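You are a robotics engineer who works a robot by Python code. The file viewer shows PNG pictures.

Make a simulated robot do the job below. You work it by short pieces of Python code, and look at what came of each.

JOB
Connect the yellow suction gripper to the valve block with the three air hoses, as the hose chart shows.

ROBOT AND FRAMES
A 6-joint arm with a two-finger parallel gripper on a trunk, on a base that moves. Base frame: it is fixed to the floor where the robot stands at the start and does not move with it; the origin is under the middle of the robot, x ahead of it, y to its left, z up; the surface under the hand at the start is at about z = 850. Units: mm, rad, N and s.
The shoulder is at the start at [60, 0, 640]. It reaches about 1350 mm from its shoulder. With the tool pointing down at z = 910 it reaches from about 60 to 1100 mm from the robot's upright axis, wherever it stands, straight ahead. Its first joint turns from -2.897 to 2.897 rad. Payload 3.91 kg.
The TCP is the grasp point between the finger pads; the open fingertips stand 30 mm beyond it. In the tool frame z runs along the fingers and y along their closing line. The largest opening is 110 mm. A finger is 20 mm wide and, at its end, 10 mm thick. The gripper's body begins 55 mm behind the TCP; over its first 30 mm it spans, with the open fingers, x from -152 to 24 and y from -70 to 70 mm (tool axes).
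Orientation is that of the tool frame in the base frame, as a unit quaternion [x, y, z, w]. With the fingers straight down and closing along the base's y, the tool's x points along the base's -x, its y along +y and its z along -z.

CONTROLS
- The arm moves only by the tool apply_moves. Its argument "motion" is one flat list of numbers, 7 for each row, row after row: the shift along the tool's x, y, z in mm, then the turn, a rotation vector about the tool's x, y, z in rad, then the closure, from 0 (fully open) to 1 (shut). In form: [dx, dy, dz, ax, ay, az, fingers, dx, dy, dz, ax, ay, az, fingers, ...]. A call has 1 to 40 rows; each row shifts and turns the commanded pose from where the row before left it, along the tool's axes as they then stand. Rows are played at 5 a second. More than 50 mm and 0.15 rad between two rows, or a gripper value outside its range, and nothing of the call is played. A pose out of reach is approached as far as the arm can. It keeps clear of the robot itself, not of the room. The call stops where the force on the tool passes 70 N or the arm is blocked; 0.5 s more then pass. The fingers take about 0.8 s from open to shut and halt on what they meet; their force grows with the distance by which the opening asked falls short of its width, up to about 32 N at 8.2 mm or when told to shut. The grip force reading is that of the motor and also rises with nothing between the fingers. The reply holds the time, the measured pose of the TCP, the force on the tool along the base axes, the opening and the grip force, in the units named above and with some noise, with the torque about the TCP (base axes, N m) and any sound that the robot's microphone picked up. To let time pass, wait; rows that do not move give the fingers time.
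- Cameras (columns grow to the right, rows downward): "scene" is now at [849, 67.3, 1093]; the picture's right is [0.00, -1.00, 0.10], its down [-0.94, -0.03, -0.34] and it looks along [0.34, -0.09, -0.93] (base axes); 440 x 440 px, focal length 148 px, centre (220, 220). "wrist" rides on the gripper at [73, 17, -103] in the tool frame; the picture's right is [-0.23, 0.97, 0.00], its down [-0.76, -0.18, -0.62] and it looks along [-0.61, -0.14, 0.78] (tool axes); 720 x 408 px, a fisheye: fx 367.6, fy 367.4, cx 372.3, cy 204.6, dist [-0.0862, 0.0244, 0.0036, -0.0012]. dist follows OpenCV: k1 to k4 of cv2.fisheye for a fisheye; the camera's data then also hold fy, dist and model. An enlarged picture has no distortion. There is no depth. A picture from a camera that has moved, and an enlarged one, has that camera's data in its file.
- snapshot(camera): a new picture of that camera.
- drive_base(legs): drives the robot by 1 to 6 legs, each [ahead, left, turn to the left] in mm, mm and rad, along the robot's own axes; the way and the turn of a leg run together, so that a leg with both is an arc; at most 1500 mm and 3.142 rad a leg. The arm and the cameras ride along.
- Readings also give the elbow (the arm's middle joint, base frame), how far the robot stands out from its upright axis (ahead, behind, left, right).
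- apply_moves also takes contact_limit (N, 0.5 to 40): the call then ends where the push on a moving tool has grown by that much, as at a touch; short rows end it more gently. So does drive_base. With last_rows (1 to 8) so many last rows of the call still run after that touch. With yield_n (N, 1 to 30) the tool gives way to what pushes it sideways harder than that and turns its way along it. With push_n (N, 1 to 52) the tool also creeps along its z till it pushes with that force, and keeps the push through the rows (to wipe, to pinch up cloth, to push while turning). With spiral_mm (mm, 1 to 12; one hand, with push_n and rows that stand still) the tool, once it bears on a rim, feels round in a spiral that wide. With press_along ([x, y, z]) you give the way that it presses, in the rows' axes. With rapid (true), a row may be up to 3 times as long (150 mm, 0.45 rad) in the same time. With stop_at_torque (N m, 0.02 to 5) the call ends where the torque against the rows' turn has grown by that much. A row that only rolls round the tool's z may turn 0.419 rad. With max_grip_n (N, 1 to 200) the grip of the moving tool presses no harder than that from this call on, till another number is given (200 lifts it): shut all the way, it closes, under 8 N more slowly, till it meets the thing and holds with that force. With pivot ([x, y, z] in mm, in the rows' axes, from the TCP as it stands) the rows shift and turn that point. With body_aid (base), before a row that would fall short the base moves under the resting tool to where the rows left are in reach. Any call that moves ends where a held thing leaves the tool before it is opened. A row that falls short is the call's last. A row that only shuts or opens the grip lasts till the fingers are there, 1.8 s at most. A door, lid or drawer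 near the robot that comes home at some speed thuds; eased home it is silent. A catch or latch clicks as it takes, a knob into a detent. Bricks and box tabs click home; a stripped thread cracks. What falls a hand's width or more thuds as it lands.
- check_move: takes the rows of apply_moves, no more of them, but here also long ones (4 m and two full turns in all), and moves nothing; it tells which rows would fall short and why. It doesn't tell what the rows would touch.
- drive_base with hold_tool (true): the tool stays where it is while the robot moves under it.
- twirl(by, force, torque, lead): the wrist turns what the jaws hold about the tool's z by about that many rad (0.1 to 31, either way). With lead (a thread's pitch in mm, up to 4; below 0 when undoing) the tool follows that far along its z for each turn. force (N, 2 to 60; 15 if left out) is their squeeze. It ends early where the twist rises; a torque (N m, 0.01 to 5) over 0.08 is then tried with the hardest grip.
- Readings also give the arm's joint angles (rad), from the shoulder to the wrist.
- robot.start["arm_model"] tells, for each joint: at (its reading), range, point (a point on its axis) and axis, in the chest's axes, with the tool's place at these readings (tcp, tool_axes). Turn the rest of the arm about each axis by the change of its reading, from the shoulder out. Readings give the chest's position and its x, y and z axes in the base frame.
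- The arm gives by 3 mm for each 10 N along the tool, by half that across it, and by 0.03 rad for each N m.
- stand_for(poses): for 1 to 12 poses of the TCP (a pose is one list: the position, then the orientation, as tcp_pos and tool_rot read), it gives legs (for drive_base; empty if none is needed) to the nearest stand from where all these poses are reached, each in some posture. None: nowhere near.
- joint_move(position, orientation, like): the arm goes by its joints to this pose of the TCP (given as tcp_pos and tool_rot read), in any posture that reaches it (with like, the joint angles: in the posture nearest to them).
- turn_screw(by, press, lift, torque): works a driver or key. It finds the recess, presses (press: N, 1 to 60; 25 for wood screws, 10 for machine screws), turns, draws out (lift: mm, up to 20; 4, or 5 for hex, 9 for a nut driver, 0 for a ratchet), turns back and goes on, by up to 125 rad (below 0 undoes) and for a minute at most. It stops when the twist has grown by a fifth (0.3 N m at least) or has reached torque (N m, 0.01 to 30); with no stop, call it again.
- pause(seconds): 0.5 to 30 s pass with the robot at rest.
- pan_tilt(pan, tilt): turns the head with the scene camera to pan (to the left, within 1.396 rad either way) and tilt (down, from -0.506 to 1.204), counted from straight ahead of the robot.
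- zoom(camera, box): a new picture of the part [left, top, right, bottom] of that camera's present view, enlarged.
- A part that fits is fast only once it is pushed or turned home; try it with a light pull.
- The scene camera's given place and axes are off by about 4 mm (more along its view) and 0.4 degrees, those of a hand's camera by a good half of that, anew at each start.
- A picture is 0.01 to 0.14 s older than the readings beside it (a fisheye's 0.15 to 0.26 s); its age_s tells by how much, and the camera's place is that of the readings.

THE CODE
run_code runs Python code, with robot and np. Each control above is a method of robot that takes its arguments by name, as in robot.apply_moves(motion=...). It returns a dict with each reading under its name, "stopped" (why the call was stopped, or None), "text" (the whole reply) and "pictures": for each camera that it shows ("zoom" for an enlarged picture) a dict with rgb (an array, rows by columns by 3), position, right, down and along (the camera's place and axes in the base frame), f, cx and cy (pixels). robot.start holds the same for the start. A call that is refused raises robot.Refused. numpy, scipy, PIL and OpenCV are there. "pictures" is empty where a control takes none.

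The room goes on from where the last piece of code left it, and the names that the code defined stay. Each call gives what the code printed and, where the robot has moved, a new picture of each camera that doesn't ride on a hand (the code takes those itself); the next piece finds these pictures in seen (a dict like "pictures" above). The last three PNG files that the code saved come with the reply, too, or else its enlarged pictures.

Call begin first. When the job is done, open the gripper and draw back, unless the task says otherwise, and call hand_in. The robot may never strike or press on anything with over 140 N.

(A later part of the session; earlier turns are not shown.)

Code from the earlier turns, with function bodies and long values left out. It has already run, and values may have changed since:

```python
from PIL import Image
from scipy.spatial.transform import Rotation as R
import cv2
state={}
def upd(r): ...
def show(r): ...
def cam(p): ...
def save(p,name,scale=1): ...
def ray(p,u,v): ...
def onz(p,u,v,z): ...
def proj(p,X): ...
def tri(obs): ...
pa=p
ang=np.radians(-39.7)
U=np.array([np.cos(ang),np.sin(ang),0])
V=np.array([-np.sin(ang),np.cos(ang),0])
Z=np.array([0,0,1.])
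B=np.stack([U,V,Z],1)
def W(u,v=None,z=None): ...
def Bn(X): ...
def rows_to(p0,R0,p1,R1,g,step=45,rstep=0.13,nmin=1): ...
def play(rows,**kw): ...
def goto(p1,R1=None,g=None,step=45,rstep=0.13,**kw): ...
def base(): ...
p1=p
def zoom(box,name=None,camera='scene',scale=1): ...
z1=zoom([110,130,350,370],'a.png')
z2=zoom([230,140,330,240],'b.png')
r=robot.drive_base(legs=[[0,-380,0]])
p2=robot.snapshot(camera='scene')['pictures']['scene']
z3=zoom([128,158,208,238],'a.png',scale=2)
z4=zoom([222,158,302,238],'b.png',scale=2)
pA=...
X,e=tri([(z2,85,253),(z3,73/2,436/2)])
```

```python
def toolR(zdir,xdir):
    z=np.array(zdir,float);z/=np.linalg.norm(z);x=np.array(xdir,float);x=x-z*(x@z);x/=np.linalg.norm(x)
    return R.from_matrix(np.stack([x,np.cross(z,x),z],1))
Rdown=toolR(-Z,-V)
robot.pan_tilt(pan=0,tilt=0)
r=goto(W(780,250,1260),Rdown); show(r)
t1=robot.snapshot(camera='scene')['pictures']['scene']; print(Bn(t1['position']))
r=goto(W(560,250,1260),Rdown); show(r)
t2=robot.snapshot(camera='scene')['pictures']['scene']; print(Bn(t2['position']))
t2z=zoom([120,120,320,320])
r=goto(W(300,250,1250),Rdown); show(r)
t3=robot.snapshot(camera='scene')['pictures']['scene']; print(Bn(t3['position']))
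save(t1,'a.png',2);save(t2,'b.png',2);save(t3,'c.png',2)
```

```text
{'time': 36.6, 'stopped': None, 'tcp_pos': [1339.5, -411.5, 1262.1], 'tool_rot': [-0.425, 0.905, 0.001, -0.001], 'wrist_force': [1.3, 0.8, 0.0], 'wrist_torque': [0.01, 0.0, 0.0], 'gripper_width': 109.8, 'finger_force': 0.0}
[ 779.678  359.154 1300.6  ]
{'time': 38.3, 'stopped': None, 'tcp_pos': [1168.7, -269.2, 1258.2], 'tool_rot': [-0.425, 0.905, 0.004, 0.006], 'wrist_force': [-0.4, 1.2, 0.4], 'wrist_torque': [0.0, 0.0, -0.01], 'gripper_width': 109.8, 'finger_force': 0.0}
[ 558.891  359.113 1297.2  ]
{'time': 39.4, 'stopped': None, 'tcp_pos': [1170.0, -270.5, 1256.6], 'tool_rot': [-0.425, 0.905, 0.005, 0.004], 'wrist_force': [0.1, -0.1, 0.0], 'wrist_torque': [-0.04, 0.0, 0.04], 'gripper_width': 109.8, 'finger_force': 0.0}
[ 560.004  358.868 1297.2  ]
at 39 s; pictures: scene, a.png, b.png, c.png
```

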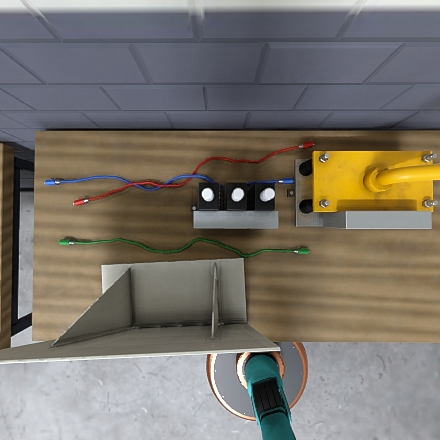

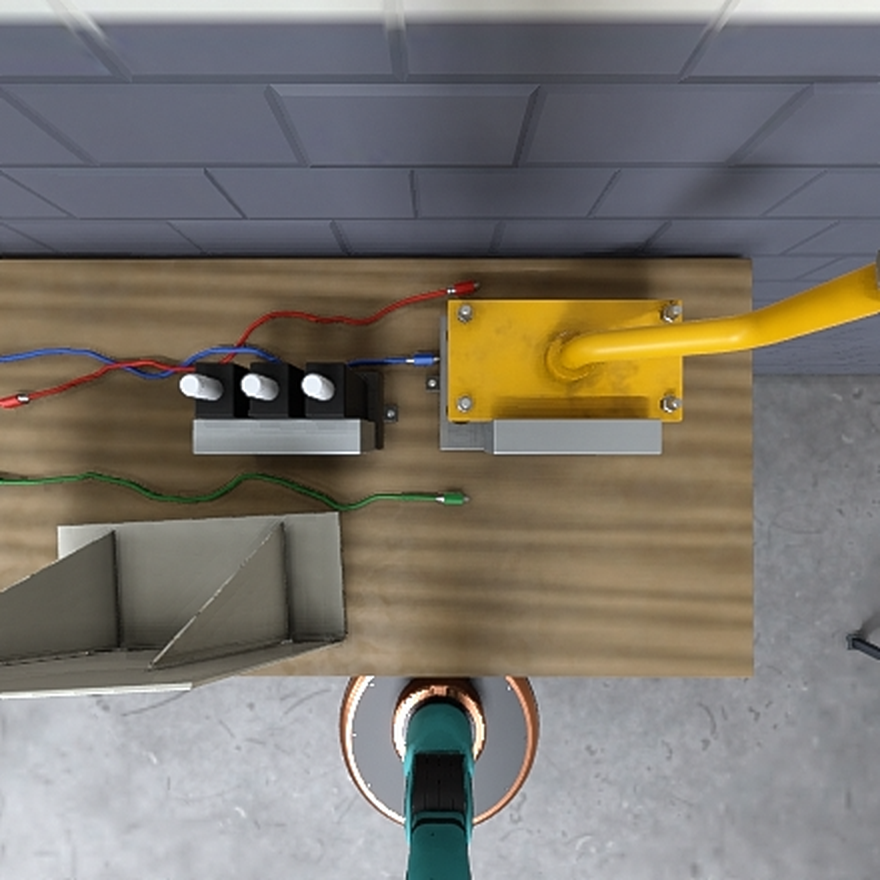

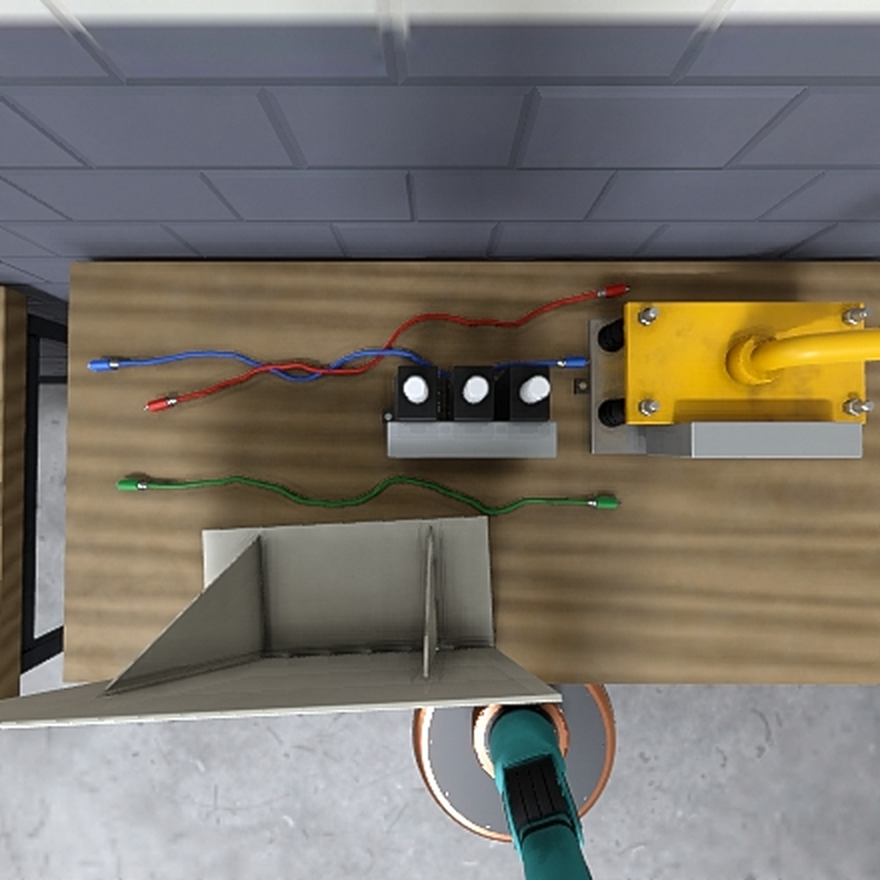

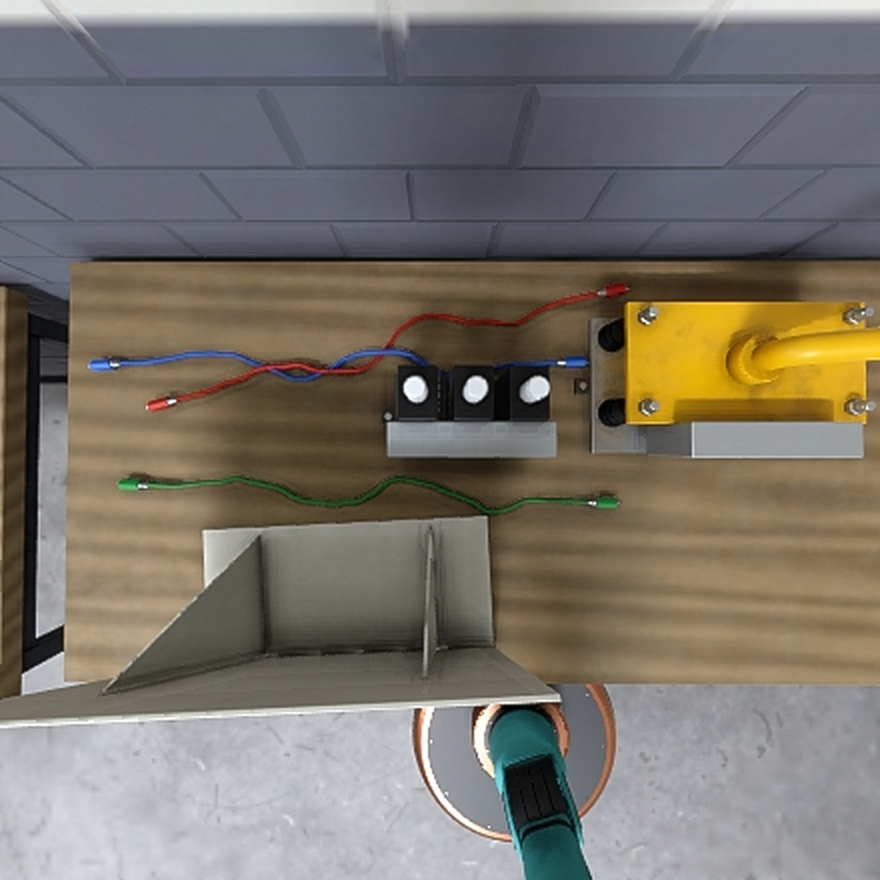

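```python
print(state['r']['text'])
def T(name,*obs):
    X,e=tri(obs); print(name,Bn(X),e); return Bn(X)
T('board top R',(t1,191/2,686/2),(t2,561/2,698/2))
T('base back R',(t1,338/2,512/2),(t2,487/2,516/2))
T('base back L',(t1,59/2,526/2),(t2,203/2,531/2))
T('base front R',(t1,346/2,638/2),(t2,494/2,646/2))
T('gusset top R',(t1,150/2,668/2),(t2,426/2,677/2))
T('gusset foot R',(t1,284/2,521/2),(t2,431/2,525/2))
T('gusset foot L',(t1,113/2,531/2),(t2,259/2,535/2))
T('green R',(t1,453/2,498/2),(t2,606/2,501/2))
T('blue R',(t1,424/2,359/2),(t2,573/2,362/2))
T('red R',(t1,465/2,288/2),(t2,616/2,290/2))
T('red L',(t1,9/2,402/2),(t2,158/2,405/2))
T('vb FL',(t1,193/2,454/2),(t2,388/2,457/2))
T('vb FR',(t1,360/2,454/2),(t2,556/2,457/2))
T('gb FL',(t1,494/2,454/2),(t2,692/2,457/2))
T('gb FR',(t1,661/2,454/2),(t2,862/2,457/2))
T('plate BL',(t1,448/2,300/2),(t2,626/2,303/2))
T('plate FL',(t1,448/2,421/2),(t2,626/2,424/2))
T('sil 3',(t1,313/2,385/2),(t2,538/2,388/2))
for n,(u,v) in dict(blueL=(100,364),redL=(158,405),greenL=(128,485),greenR=(606,501),wall=(400,261),wall2=(71,262),front=(64,683)).items(): print(n,Bn(onz(t2,u/2,v/2,858 if 'L' in n or 'R' in n else 850)))
za=zoom([30,160,130,260],'a.png',scale=2)
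zb=zoom([110,130,230,250],'b.png',scale=2)
zc=zoom([200,130,330,260],'c.png',scale=2)
```

```text
time: 39.4
tcp_pos: [1170.0, -270.5, 1256.6]
tool_rot: [-0.425, 0.905, 0.005, 0.004]
wrist_force: [0.1, -0.1, 0.0]
wrist_torque: [-0.04, 0.0, 0.04]
gripper_width: 109.8
finger_force: 0.0
joint angles: [-0.314, 0.335, 0.0, 0.784, 0.0, 2.009, 0.307]
elbow: [990.1, -713.8, 1185.1]
out of reach, approached as far as the arm can: row 1 (row 1: joint 5 at its end (1 is at the shoulder); short by 43.0 mm and 0.017 rad)
joints allow a turn about the tool's z of: [1.92, -2.618]
robot x, y, heading: [860.4, -980.2, 0.873]
stands out: [870.0, 305.0, 305.0, 305.0]
chest position: [900.1, -934.4, 639.2]
chest axes: [[0.6438, 0.7652, -0.0043], [-0.7652, 0.6438, -0.0011], [0.0019, 0.004, 1.0]]
head pan, tilt: [-0.002, 0.0]
board top R [ 629.331  210.713 1122.892] [0.39, 0.39]
base back R [627.455 252.386 861.674] [0.21, 0.21]
base back L [205.85  229.494 857.299] [0.81, 0.81]
base front R [637.995  61.195 857.798] [1.25, 1.25]
gusset top R [ 547.667  177.05  1064.943] [0.21, 0.21]
gusset foot R [544.908 237.933 857.59 ] [0.13, 0.13]
gusset foot L [291.083 223.811 860.544] [0.04, 0.04]
green R [798.239 275.416 869.581] [0.38, 0.38]
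blue R [755.381 480.054 861.143] [0.4, 0.4]
red R [815.965 583.424 867.292] [0.24, 0.24]
red L [147.924 415.082 869.182] [0.25, 0.25]
vb FL [500.344 343.803 967.65 ] [0.04, 0.04]
vb FR [688.554 343.754 965.898] [0.04, 0.04]
gb FL [840.501 343.804 966.419] [0.04, 0.04]
gb FR [1028.488  343.899  967.772] [0.04, 0.04]
plate BL [789.262 533.775 932.81 ] [0.49, 0.49]
plate FL [789.33  383.309 930.84 ] [0.17, 0.17]
sil 3 [ 654.124  413.452 1009.8  ] [0.34, 0.34]
blueL [ 49.675 477.696 858.   ]
redL [137.22  416.281 858.   ]
greenL [ 93.808 297.034 858.   ]
greenR [804.679 273.548 858.   ]
wall [497.131 637.464 850.   ]
wall2 [ -6.084 636.304 850.   ]
front [ -7.51   -1.562 850.   ]
at 39 s; pictures: a.png, b.png, c.png
```

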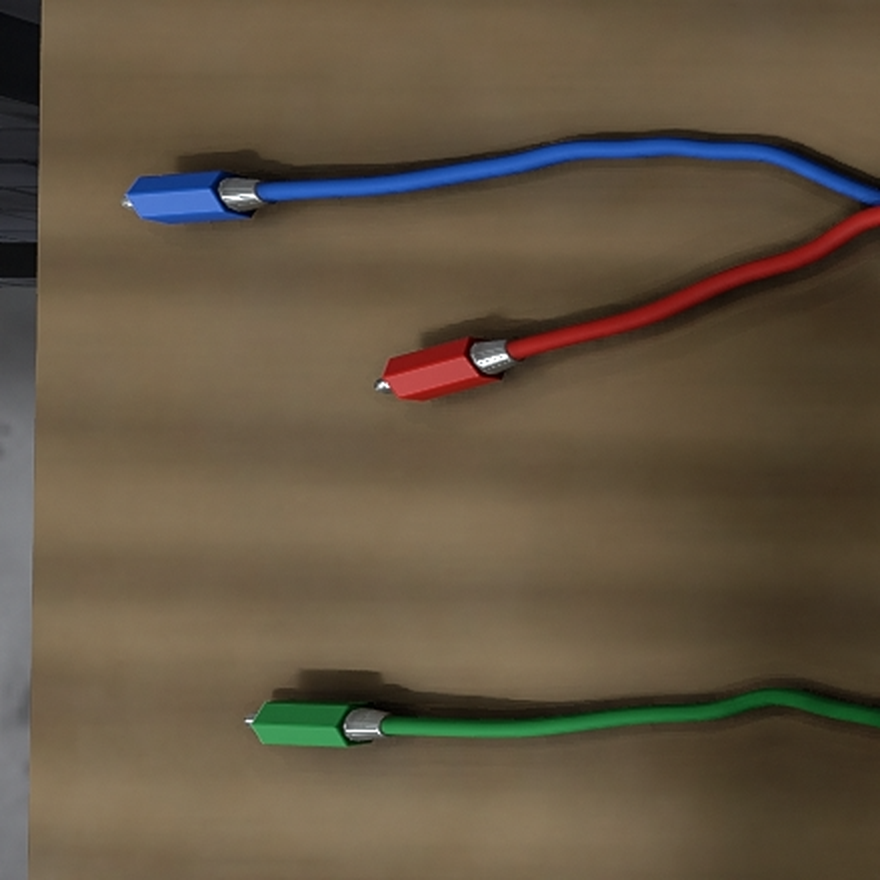

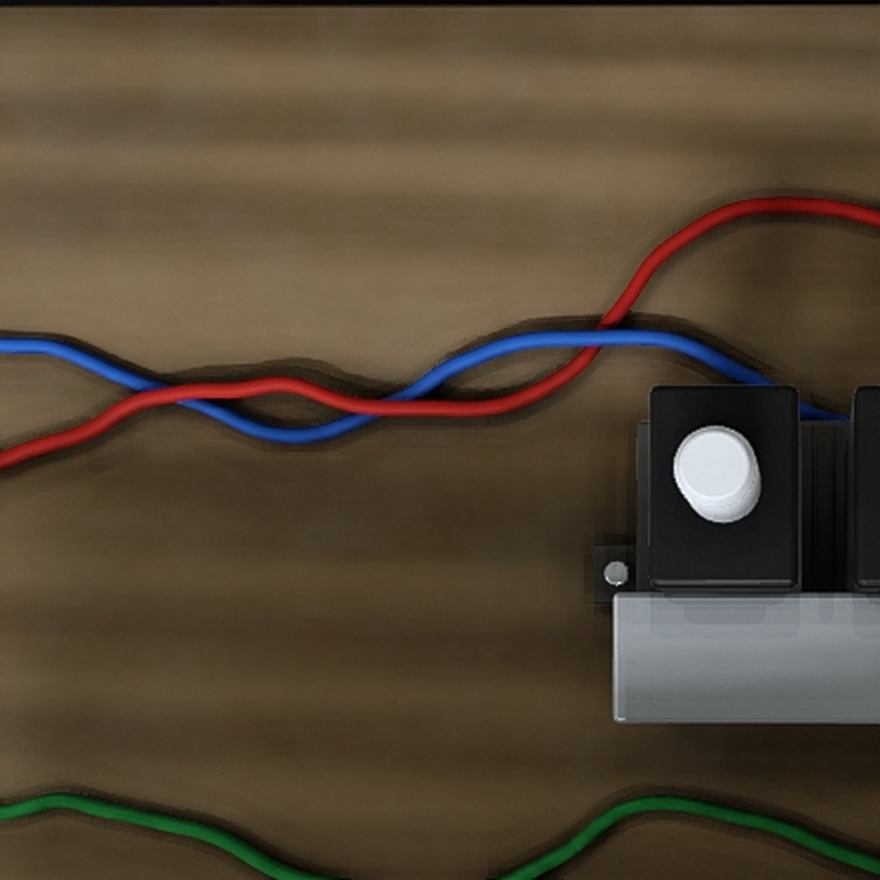

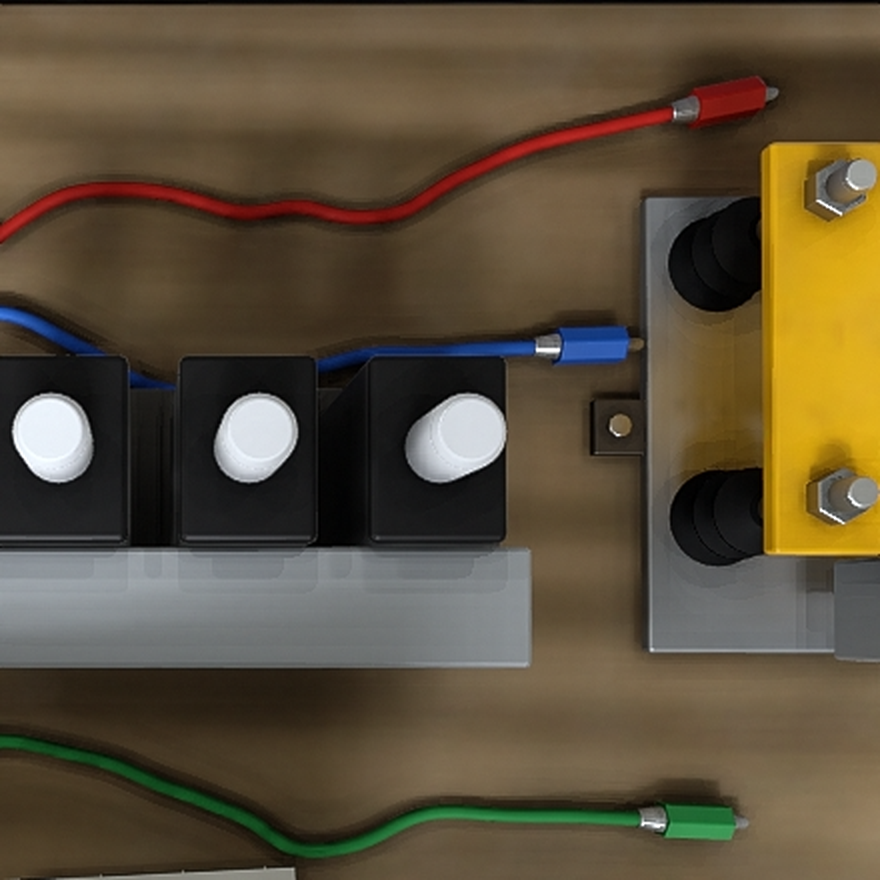

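```python
def onv(p,u,v,vv):
    o,d=ray(p,u,v); ob=Bn(o); db=B.T@d; return ob+db*(vv-ob[1])/db[1]
print('corner check',onv(z3,705/2,430/2,343.8),onv(z4,177/2,429/2,343.8),onv(z4,800/2,424/2,343.8))
for n,(pp,u,v) in dict(BLOW=(z3,246,523),VAC1=(z3,433,521),VAC2=(z3,618,520),FRONT=(z4,266,516),RELEASE=(z4,452,515),REAR=(z4,638,514)).items(): print(n,onv(pp,u/2,v/2,343.8))
def brief(r):
    t=r['text'].split('\n'); keys=('time','tcp_pos','tool_rot','wrist_','gripper_w','finger_f','joint angles','elbow','joints allow','robot x','stands out','chest','head pan')
    ex=[l for l in t if not l.startswith(keys)]
    Rm=B.T@state['R'].as_matrix()
    print('t',r['time'],'uvz',np.round(Bn(r['tcp_pos']),1),'x',Rm[:,0],'z',Rm[:,2],'F',np.round(B.T@np.array(r['wrist_force']),1),'w',r['gripper_width'],'ff',r['finger_force'],'q',r['joint angles'],ex if ex else '')
r=goto(W(775,-50,1270),Rdown); brief(r)
r=robot.drive_base(legs=[[-100,0,0],[0,0,-np.pi/2]]); upd(r); brief(r); print(Bn([*base()[:2],0]),base())
```

```text
corner check [689.134 343.8   962.319] [842.338 343.8   961.265] [1031.223  343.8    961.797]
BLOW [530.908 343.8   915.063]
VAC1 [592.286 343.8   915.522]
VAC2 [652.827 343.8   915.419]
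FRONT [876.409 343.8   915.218]
RELEASE [937.492 343.8   915.112]
REAR [998.626 343.8   915.005]
t 42.5 uvz [ 774.6  -52.9 1270.6] x [ 0.002 -1.    -0.004] z [ 0.006  0.004 -1.   ] F [-0.6 -0.5 -0.7] w 109.8 ff 0.1 q [-0.016, -0.26, 0.0, 1.438, -0.005, 1.958, 0.007] 
t 47.3 uvz [1218.7 -596.9 1271.1] x [-1.     0.008 -0.005] z [ 0.005 -0.002 -1.   ] F [-0.5 -0.  -0.2] w 109.8 ff 0.1 q [-0.016, -0.26, 0.0, 1.438, -0.005, 1.958, 0.007] 
[ 774.188 -597.964    0.   ] [  793.7   -1059.6      -0.706]
at 47 s; pictures: scene
```

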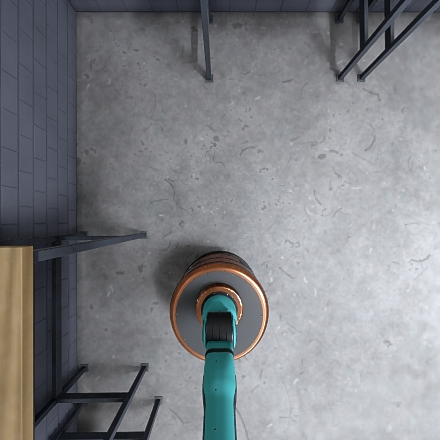

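```python
def support():
    r=state['r']; b=base(); h=np.array([np.cos(b[2]),np.sin(b[2]),0])
    s=r['stands out'][0]-(state['p'][:2]-b[:2])@h[:2]
    return np.round(state['R'].inv().apply(h),2), round(s,1)
def head(pan,tilt):
    r=robot.pan_tilt(pan=pan,tilt=tilt); upd(r)
    if 'cut short' in r['text']: print('head cut short',r['head pan, tilt'])
    return r
b=base(); h=np.array([np.cos(b[2]),np.sin(b[2]),0]); l=np.cross(Z,h)
P0=np.array([b[0],b[1],1000])+h*700
r=goto(P0,toolR(-Z,-h)); brief(r)
sup=[]
for pt in [(0,0),(0,-0.5),(1.39,-0.5),(1.39,0),(1.39,0.4),(1.39,0.8),(1.39,0),(0,0)]:
    head(*pt); print(pt,support())
for a in [20,40,55,70]:
    a_=np.radians(a)
    r=goto(P0,toolR(-Z*np.cos(a_)+h*np.sin(a_),-h))
    out=[]
    for pt in [(0,0),(0,-0.5),(1.39,-0.5),(1.39,0),(1.39,0.5),(1.39,0)]:
        head(*pt); out.append(support()[1])
    print(a,support()[0],out)
head(0,0)
```

```text
t 50.0 uvz [1474.3 -605.2  998.6] x [-1.     0.016  0.002] z [-0.002 -0.005 -1.   ] F [0.4 1.2 0.4] w 109.8 ff 0.0 q [0.0, 0.068, 0.0, 1.627, -0.005, 1.447, 0.002] 
(0, 0) (array([-1.,  0., -0.]), np.float64(125.2))
(0, -0.5) (array([-1.,  0., -0.]), np.float64(162.2))
(1.39, -0.5) (array([-1.,  0., -0.]), np.float64(162.2))
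(1.39, 0) (array([-1.,  0., -0.]), np.float64(126.2))
(1.39, 0.4) (array([-1.,  0., -0.]), np.float64(113.2))
(1.39, 0.8) (array([-1.,  0., -0.]), np.float64(98.2))
(1.39, 0) (array([-1.,  0., -0.]), np.float64(125.9))
(0, 0) (array([-1.,  0., -0.]), np.float64(124.9))
20 [-0.94  0.    0.34] [np.float64(102.1), np.float64(126.1), np.float64(122.1), np.float64(90.1), np.float64(72.1), np.float64(90.1)]
40 [-0.76 -0.    0.64] [np.float64(67.1), np.float64(75.1), np.float64(67.1), np.float64(44.1), np.float64(25.1), np.float64(43.1)]
55 [-0.57  0.    0.82] [np.float64(33.7), np.float64(30.7), np.float64(27.7), np.float64(27.7), np.float64(27.7), np.float64(27.7)]
70 [-0.34  0.01  0.94] [np.float64(29.4), np.float64(29.4), np.float64(29.4), np.float64(29.4), np.float64(29.4), np.float64(29.4)]
at 104 s; pictures: scene
```

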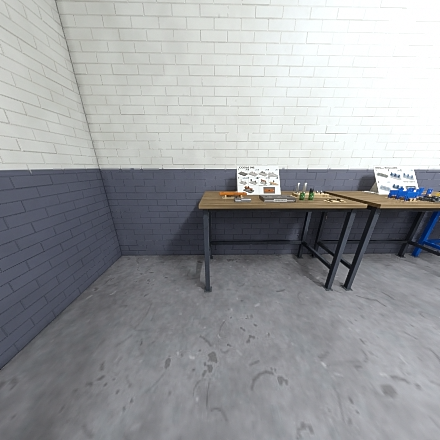

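```python
def sweep(yaw,angles):
    for a in angles:
        a_=np.radians(a)
        Rt=toolR(-Z*np.cos(a_)+h*np.sin(a_),-h)*R.from_rotvec([0,0,np.radians(yaw)])
        r=goto(P0,Rt); print(yaw,a,support())
sweep(0,[40]); sweep(90,[40,55,30,20,10,0]); 
head(-1.39,-0.5); 
pf=robot.snapshot(camera='scene')['pictures']['scene']; save(pf,'a.png',2)
head(0,0);head(1.39,0);head(1.39,0.6)
pg=robot.snapshot(camera='scene')['pictures']['scene']; save(pg,'b.png',2); rg=state['r']
head(1.39,0);head(0,0)
sweep(165,[0,10,20,30,40,55,20])
sweep(90,[0]); sweep(0,[0]); brief(state['r'])
```

```text
0 40 (array([-0.76,  0.  ,  0.65]), np.float64(66.9))
90 40 (array([-0.  ,  0.77,  0.64]), np.float64(66.6))
90 55 (array([-0.  ,  0.58,  0.82]), np.float64(61.3))
90 30 (array([0.  , 0.86, 0.51]), np.float64(70.1))
90 20 (array([0.  , 0.94, 0.34]), np.float64(69.1))
90 10 (array([0.01, 0.99, 0.17]), np.float64(68.2))
90 0 (array([-0.,  1., -0.]), np.float64(68.4))
165 0 (array([0.97, 0.26, 0.  ]), np.float64(98.6))
165 10 (array([0.95, 0.25, 0.17]), np.float64(77.8))
165 20 (array([0.91, 0.24, 0.34]), np.float64(54.8))
165 30 (array([0.83, 0.23, 0.5 ]), np.float64(36.1))
165 40 (array([0.74, 0.2 , 0.64]), np.float64(36.2))
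165 55 (array([0.56, 0.14, 0.82]), np.float64(37.3))
165 20 (array([0.91, 0.24, 0.34]), np.float64(54.3))
90 0 (array([-0.01,  1.  ,  0.  ]), np.float64(68.9))
0 0 (array([-1.  ,  0.01, -0.  ]), np.float64(124.8))
t 139.6 uvz [1475.4 -605.9  998.6] x [-1.     0.018  0.001] z [-0.001  0.004 -1.   ] F [-0.1 -0.6 -0.5] w 109.8 ff 0.1 q [0.003, 0.068, 0.0, 1.625, 0.003, 1.447, 0.002]
at 140 s; pictures: scene, a.png, b.png
```

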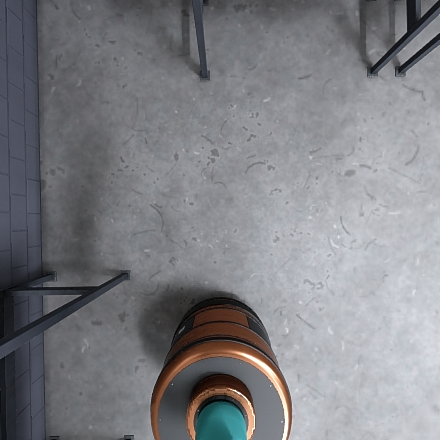

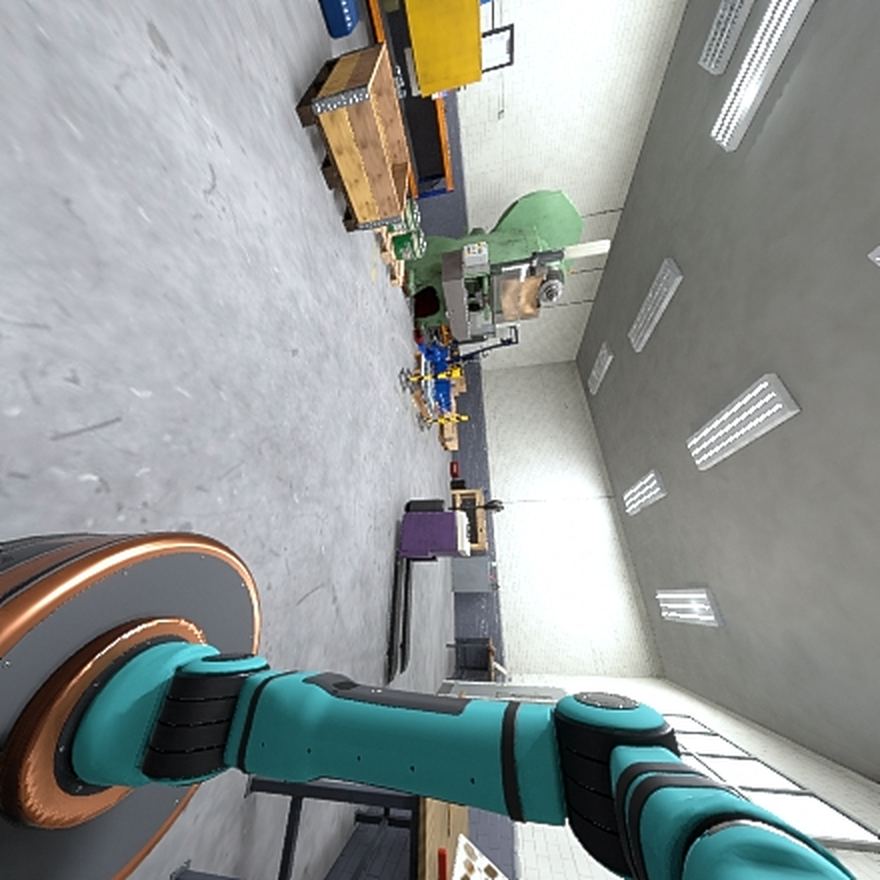

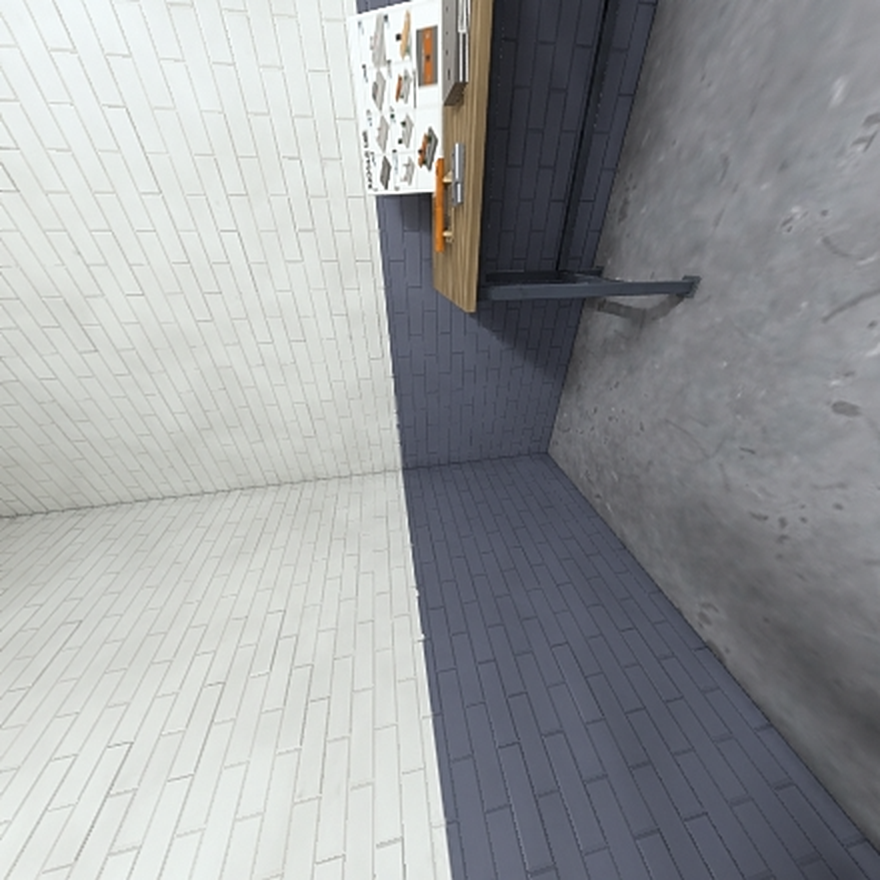

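```python
def drive_to(u,v,hd,**kw):
    # hd: heading in bench frame (rad); straight leg then turn
    b=base(); t=W(u,v,0)[:2]-b[:2]; c,s=np.cos(b[2]),np.sin(b[2])
    legs=[]
    d=np.array([c*t[0]+s*t[1],-s*t[0]+c*t[1]]); n=int(np.ceil(np.linalg.norm(d)/1400))
    if np.linalg.norm(d)>3: legs+=[[float(d[0]/n),float(d[1]/n),0.0]]*n
    if hd is not None:
        dt=(hd+ang-b[2]+np.pi)%(2*np.pi)-np.pi
        if abs(dt)>0.005: legs.append([0.0,0.0,float(dt)])
    r=robot.drive_base(legs=legs,**kw); upd(r); b=base()
    print('base',np.round(Bn([b[0],b[1],0])[:2],1),round(np.degrees(b[2]-ang),1),r['stopped']); return r
b=base(); h=np.array([np.cos(b[2]),np.sin(b[2]),0])
r=goto(np.array([b[0],b[1],1250])+h*420,toolR(-Z,-h)); brief(r)
drive_to(20,-600,np.pi/2)
r=drive_to(20,-380,None); brief(r)
r=goto(W(60,280,1150),toolR(-Z,-V)); brief(r)
```

```text
t 142.5 uvz [1193.2 -601.5 1252.2] x [-1.     0.011  0.   ] z [-0.     0.006 -1.   ] F [-0.4 -0.3  0. ] w 109.8 ff 0.1 q [0.005, -0.316, 0.0, 1.52, 0.003, 1.934, -0.005] 
base [  24.9 -597.7] 91.4 None
base [  17.5 -380.4] 91.2 None
t 152.4 uvz [   9.2   37.7 1250.4] x [ 0.023 -1.    -0.001] z [-0.002  0.001 -1.   ] F [-0.   1.3 -0.3] w 109.8 ff 0.1 q [0.005, -0.316, 0.0, 1.52, 0.003, 1.934, -0.003] 
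t 154.6 uvz [  61.4  279.1 1151.8] x [ 0.    -1.    -0.002] z [-0.004  0.002 -1.   ] F [-0.7 -1.1 -0.2] w 109.8 ff 0.1 q [0.096, 0.026, 0.0, 1.395, 0.002, 1.716, -0.075]
at 155 s; pictures: scene
```

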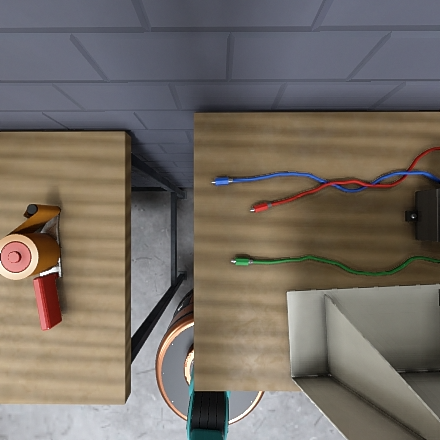

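```python
def zoomat(X,half,camera='scene',name=None,scale=2):
    p=robot.snapshot(camera=camera)['pictures'][camera]
    u,v=proj(p,X)[0]; H,Wd=p['rgb'].shape[:2]
    hx=half; hy=half*H/Wd
    u=np.clip(u,hx,Wd-hx); v=np.clip(v,hy,H-hy)
    return zoom([u-hx,v-hy,u+hx,v+hy],name,camera,scale)
Rl=toolR(-Z,U)
r=goto(W(60,330,1150)); r=goto(W(60,330,1100),Rl); brief(r)
r=goto(W(95,297,960),Rl); brief(r)
head(0,0.5)
g1=zoomat(W(94,297,858),37,name='a.png'); 
g2=zoomat(W(94,297,858),90,'wrist',name='b.png',scale=1.5); print(cam(g2),g2['rgb'].shape)
w=robot.snapshot(camera='wrist')['pictures']['wrist']; save(w,'c.png',1.5)
```

```text
t 158.8 uvz [  59.2  329.3 1100.8] x [ 1.    -0.001  0.004] z [ 0.004 -0.005 -1.   ] F [ 0.  -0.4  0.1] w 109.8 ff 0.1 q [0.086, 0.096, 0.0, 1.408, -0.005, 1.637, -1.63] 
t 160.1 uvz [ 94.5 297.4 957.6] x [1.    0.003 0.003] z [ 0.003  0.003 -1.   ] F [-0.1 -0.8  0.6] w 109.8 ff 0.1 q [0.147, 0.044, 0.0, 1.728, -0.003, 1.363, -1.7] 
{'position': array([ 888.6,    4.7, 1061.5]), 'right': array([-0.795, -0.607, -0.003]), 'down': array([-0.478,  0.622,  0.62 ]), 'along': array([-0.374,  0.494, -0.784]), 'f': 1302.8, 'cx': 345.6, 'cy': 808.1, 'age_s': 0.174} (720, 720, 3)
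at 161 s; pictures: scene, a.png, b.png, c.png
```

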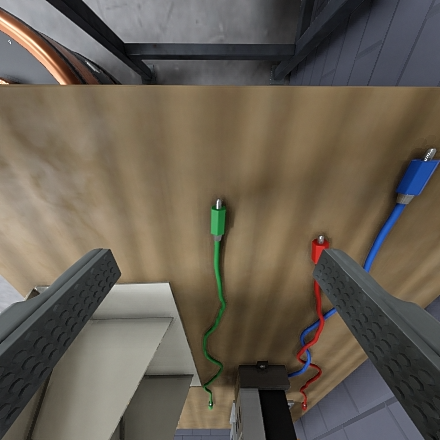

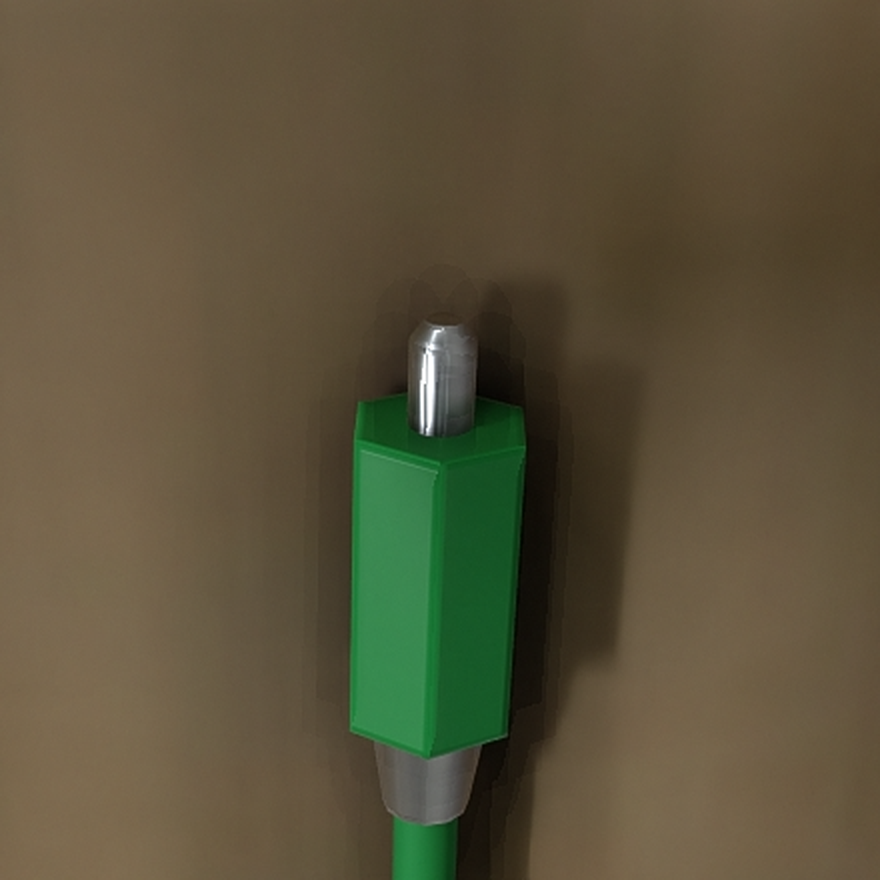

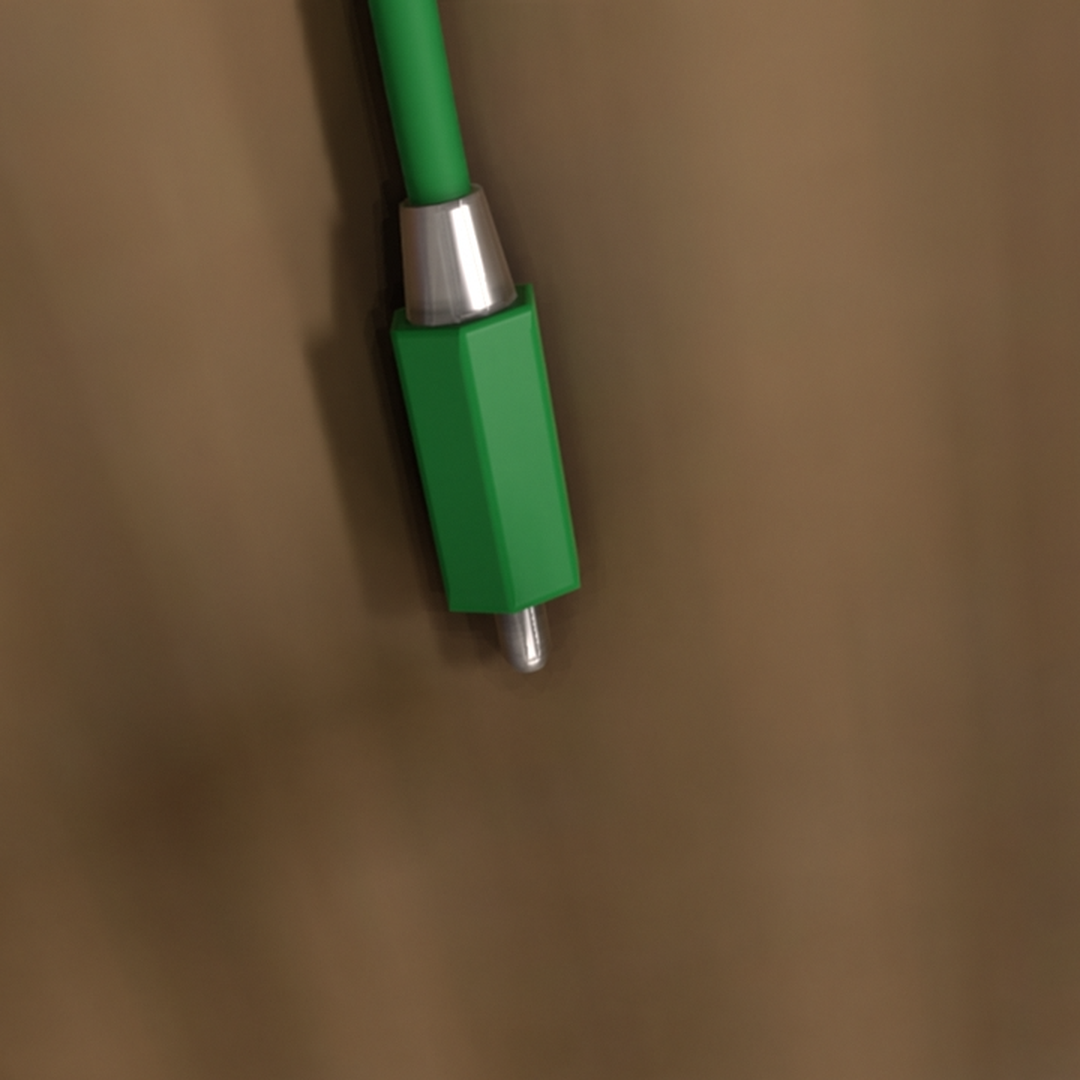

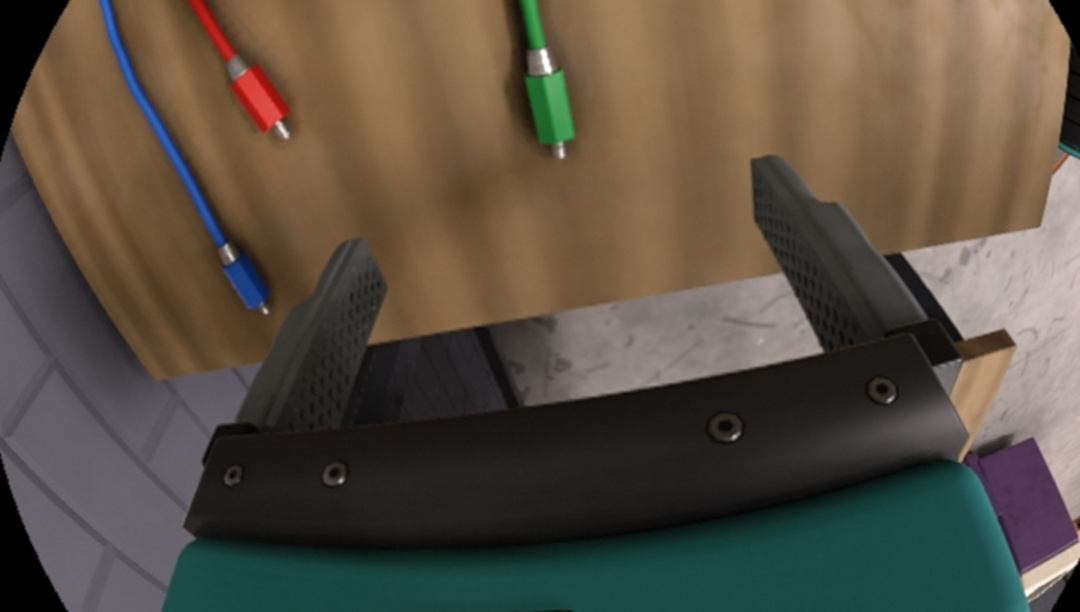

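```python
T('ridge front',(g1,441/2,463/2),(g2,513/1.5,613/1.5))
T('ridge rear',(g1,429/2,758/2),(g2,462/1.5,333/1.5))
T('L front',(g1,354/2,444/2),(g2,580/1.5,586/1.5))
T('R front',(g1,526/2,447/2),(g2,450/1.5,611/1.5))
T('L rear',(g1,350/2,732/2),(g2,536/1.5,305/1.5))
T('R rear',(g1,507/2,736/2),(g2,391/1.5,330/1.5))
T('tip',(g1,444/2,318/2),(g2,527/1.5,663/1.5))
from scipy.spatial import cKDTree
def quad(a,b,c,d,s=4):
    a,b,c,d=map(lambda x:np.array(x,float),(a,b,c,d))
    n=int(max(np.linalg.norm(b-a),np.linalg.norm(c-d))/s)+2; m=int(max(np.linalg.norm(d-a),np.linalg.norm(c-b))/s)+2
    i,j=np.meshgrid(np.linspace(0,1,n),np.linspace(0,1,m)); i=i.reshape(-1,1); j=j.reshape(-1,1)
    return (a*(1-i)+b*i)*(1-j)+(d*(1-i)+c*i)*j
def box(u0,u1,v0,v1,z0,z1,s=4):
    return np.vstack([quad((u0,v0,z),(u1,v0,z),(u1,v1,z),(u0,v1,z),s) for z in (z0,z1)]+[quad((u0,v,z0),(u1,v,z0),(u1,v,z1),(u0,v,z1),s) for v in (v0,v1)]+[quad((u,v0,z0),(u,v1,z0),(u,v1,z1),(u,v0,z1),s) for u in (u0,u1)])
def tube(a,b,r):
    a,b=np.array(a,float),np.array(b,float); d=(b-a)/np.linalg.norm(b-a); e=np.cross(d,[0,1,0.01]); e/=np.linalg.norm(e); f=np.cross(d,e)
    return np.array([a+(b-a)*t+r*(np.cos(p)*e+np.sin(p)*f) for t in np.linspace(0,1,int(np.linalg.norm(b-a)/4)+2) for p in np.linspace(0,6.28,24)])
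OBS={'chart':np.vstack([quad((215,37,858),(638,60,858),(630,214,1122),(206,193,1122)),quad((555,56,858),(545,240,858),(547,179,1066),(547,179,1066)),quad((300,42,858),(291,226,858),(293,165,1066),(293,165,1066)),quad((215,37,858),(638,60,858),(628,253,858),(206,230,858))]),
 'valve':np.vstack([box(499,690,343.8,384,870,966),box(490,700,340,470,850,872),box(510,680,384,445,870,982)]+[box(u-11,u+11,401,424,980,1011) for u in (534,594,654)]),
 'grip':np.vstack([box(840,1031,343.8,384,880,966),box(789,1045,383,534,920,934),box(780,1050,345,545,850,857),tube((912,458,934),(912,458,965),28),tube((912,458,960),(915,458,1000),14),tube((915,458,995),(1055,458,1065),14),tube((1058,458,1060),(1065,457,1130),14),tube((1065,457,1120),(1065,457,1146),27)]+[box(u-9,u+9,v-9,v+9,934,955) for u in (808,1026) for v in (402,515)]),
 'wall':quad((-300,637,850),(1700,637,850),(1700,637,1900),(-300,637,1900),15),
 'bench':quad((-8,-8,851),(1253,-8,851),(1253,637,851),(-8,637,851),8),
 'bench2':quad((-600,-50,905),(-135,-50,905),(-135,637,905),(-600,637,905),8)}
KD={k:cKDTree(v) for k,v in OBS.items()}
def handpts(width,pan,tilt):
    w=width/2
    P={'finger':np.vstack([box(-10,10,w,w+11,0,30,5),box(-10,10,-w-11,-w,0,30,5),box(-12,12,w,w+16,-55,0,5),box(-12,12,-w-16,-w,-55,0,5)]),
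       'body':np.vstack([box(-24,24,-70,70,-85,-55,6),box(-35,35,-60,60,-150,-85,6),box(35,96,-8,42,-130,-92,6),box(-95,-35,-35,35,-150,-105,6)])}
    hb=box(-40,-8,-34,34,-12,84,6)
    hb=R.from_rotvec([0,tilt,0]).apply(hb); hb=R.from_rotvec([-pan,0,0]).apply(hb)+[-85,0,-129]
    P['head']=hb; return P
def clear(p,Rt,width=None,ht=None,bs=None):
    if width is None: width=state['r']['gripper_width']
    if ht is None: ht=state['r']['head pan, tilt']
    if bs is None: bs=Bn([*base()[:2],0])
    pb=Bn(p); Rb=B.T@Rt.as_matrix()
    parts={k:(v@Rb.T+pb,0) for k,v in handpts(width,*ht).items()}
    wc=pb-205*Rb[:,2]; d=wc[:2]-bs[:2]; L=np.linalg.norm(d); d=np.append(d/L,0)
    bh=base()[2]-ang; sh=np.array([bs[0]+60*np.cos(bh),bs[1]+60*np.sin(bh),640]); d=wc-sh; L=np.linalg.norm(d[:2]); hd=np.array([d[0],d[1],0])/L; D=np.linalg.norm(d)
    A=np.arccos(np.clip((594**2+D*D-549**2)/(2*594*D),-1,1))+np.arctan2(d[2],L)
    el=sh+594*(np.cos(A)*hd+np.sin(A)*Z)
    parts['wrist']=(np.array([wc,wc+50*Rb[:,2]]),62)
    parts['fore']=(np.linspace(el+Z*25,wc,40),52); parts['upper']=(np.linspace(sh,el,40),70)
    out={}
    for k,(pts,rad) in parts.items():
        for o,t in KD.items():
            dd=t.query(pts)[0].min()-rad
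            if dd<30: out[k+'-'+o]=round(float(dd))
    return out
print(clear(state['p'],state['R']))
hp=handpts(110,0,-0.5)['head']; print(hp.min(0),hp.max(0))
hp=handpts(110,1.39,0)['head']; print(hp.min(0),hp.max(0))
```

```text
ridge front [ 93.001 298.452 865.235] [1.32, 1.32]
ridge rear [121.021 297.113 867.276] [1.06, 1.06]
L front [ 92.892 291.23  861.809] [1.43, 1.43]
R front [ 93.285 305.41  861.374] [1.12, 1.12]
L rear [120.901 289.957 863.357] [1.14, 1.14]
R rear [121.745 304.128 862.714] [0.98, 0.98]
tip [ 83.763 298.862 856.269] [1.52, 1.52]
{}
[-160.375  -34.    -158.708] [-86.268  34.    -59.118]
[-125.     -17.918 -164.604] [-93.     88.745 -80.45 ]
at 161 s; pictures: none, as the robot has not moved
```

```python
def RB(yaw,pitch=0,roll=0):
    # yaw: direction (deg, bench frame) in which the head side (-x of tool) points
    a=np.radians(yaw); d=np.cos(a)*U+np.sin(a)*V
    return toolR(-Z,-d)*R.from_rotvec([0,-np.radians(pitch),0])*R.from_rotvec([np.radians(roll),0,0])
def pathclear(p1,R1,n=6,**kw):
    p0,R0=state['p'],state['R']; rv=(R0.inv()*R1).as_rotvec(); out={}
    for t in np.linspace(0,1,n+1)[1:]:
        for k,v in clear(p0+(p1-p0)*t,R0*R.from_rotvec(rv*t),**kw).items(): out[k]=min(v,out.get(k,99))
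    return out
plug0={'g':np.array([107,297.7,858.]),'r':np.array([145,416,858.]),'b':np.array([58,478,858.])}
views=[]
def grab():
    robot.pause(seconds=0.5)
    for c,half in (('scene',37),('wrist',70)):
        p=robot.snapshot(camera=c)['pictures'][c]; H,Wd=p['rgb'].shape[:2]
        for k,X in plug0.items():
            u,v=proj(p,W(X))[0]
            if (W(X)-p['position'])@p['along']>0 and half*0.7<u<Wd-half*0.7 and half*0.5<v<H-half*0.5 and not(c=='wrist' and v>300):
                uu=np.clip(u,half,Wd-half); vv=np.clip(v,half,H-half)
                views.append((c,k,zoom([uu-half,vv-half,uu+half,vv+half],camera=c)))
poses=[((95,297,960),180,0,0),((110,340,940),150,0,0),((100,360,950),120,0,0),((90,380,950),90,0,0),((70,400,950),60,0,0),((80,430,960),110,15,0),((90,420,940),170,0,12),((90,430,950),205,0,0),((70,400,980),180,15,-12),((120,380,1000),180,-10,0),((60,440,930),150,-5,0),((95,330,930),195,5,0)]
for X,y,pi,ro in poses:
    c=pathclear(W(X),RB(y,pi,ro))
    if c and min(c.values())<15: print('skip',X,y,c); continue
    r=goto(W(X),RB(y,pi,ro)); grab(); print(X,y,c,len(views),r['stopped'])
def sheet(ims,name,sz=220,cols=8):
    rows=(len(ims)+cols-1)//cols; S=np.zeros((rows*sz,cols*sz,3),np.uint8)
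    for i,im in enumerate(ims): S[i//cols*sz:(i//cols+1)*sz,i%cols*sz:(i%cols+1)*sz]=cv2.resize(im,(sz,sz),interpolation=cv2.INTER_AREA)
    Image.fromarray(S).save(name)
sheet([v[2]['rgb'] for v in views],'a.png',160,10)
```

```text
(95, 297, 960) 180 {} 5 None
(110, 340, 940) 150 {} 11 None
(100, 360, 950) 120 {} 16 None
(90, 380, 950) 90 {} 21 None
(70, 400, 950) 60 {} 26 None
(80, 430, 960) 110 {} 30 None
(90, 420, 940) 170 {} 34 None
(90, 430, 950) 205 {} 39 None
(70, 400, 980) 180 {} 43 None
(120, 380, 1000) 180 {} 49 None
(60, 440, 930) 150 {} 53 None
(95, 330, 930) 195 {} 58 None
at 186 s; pictures: scene, a.png
```

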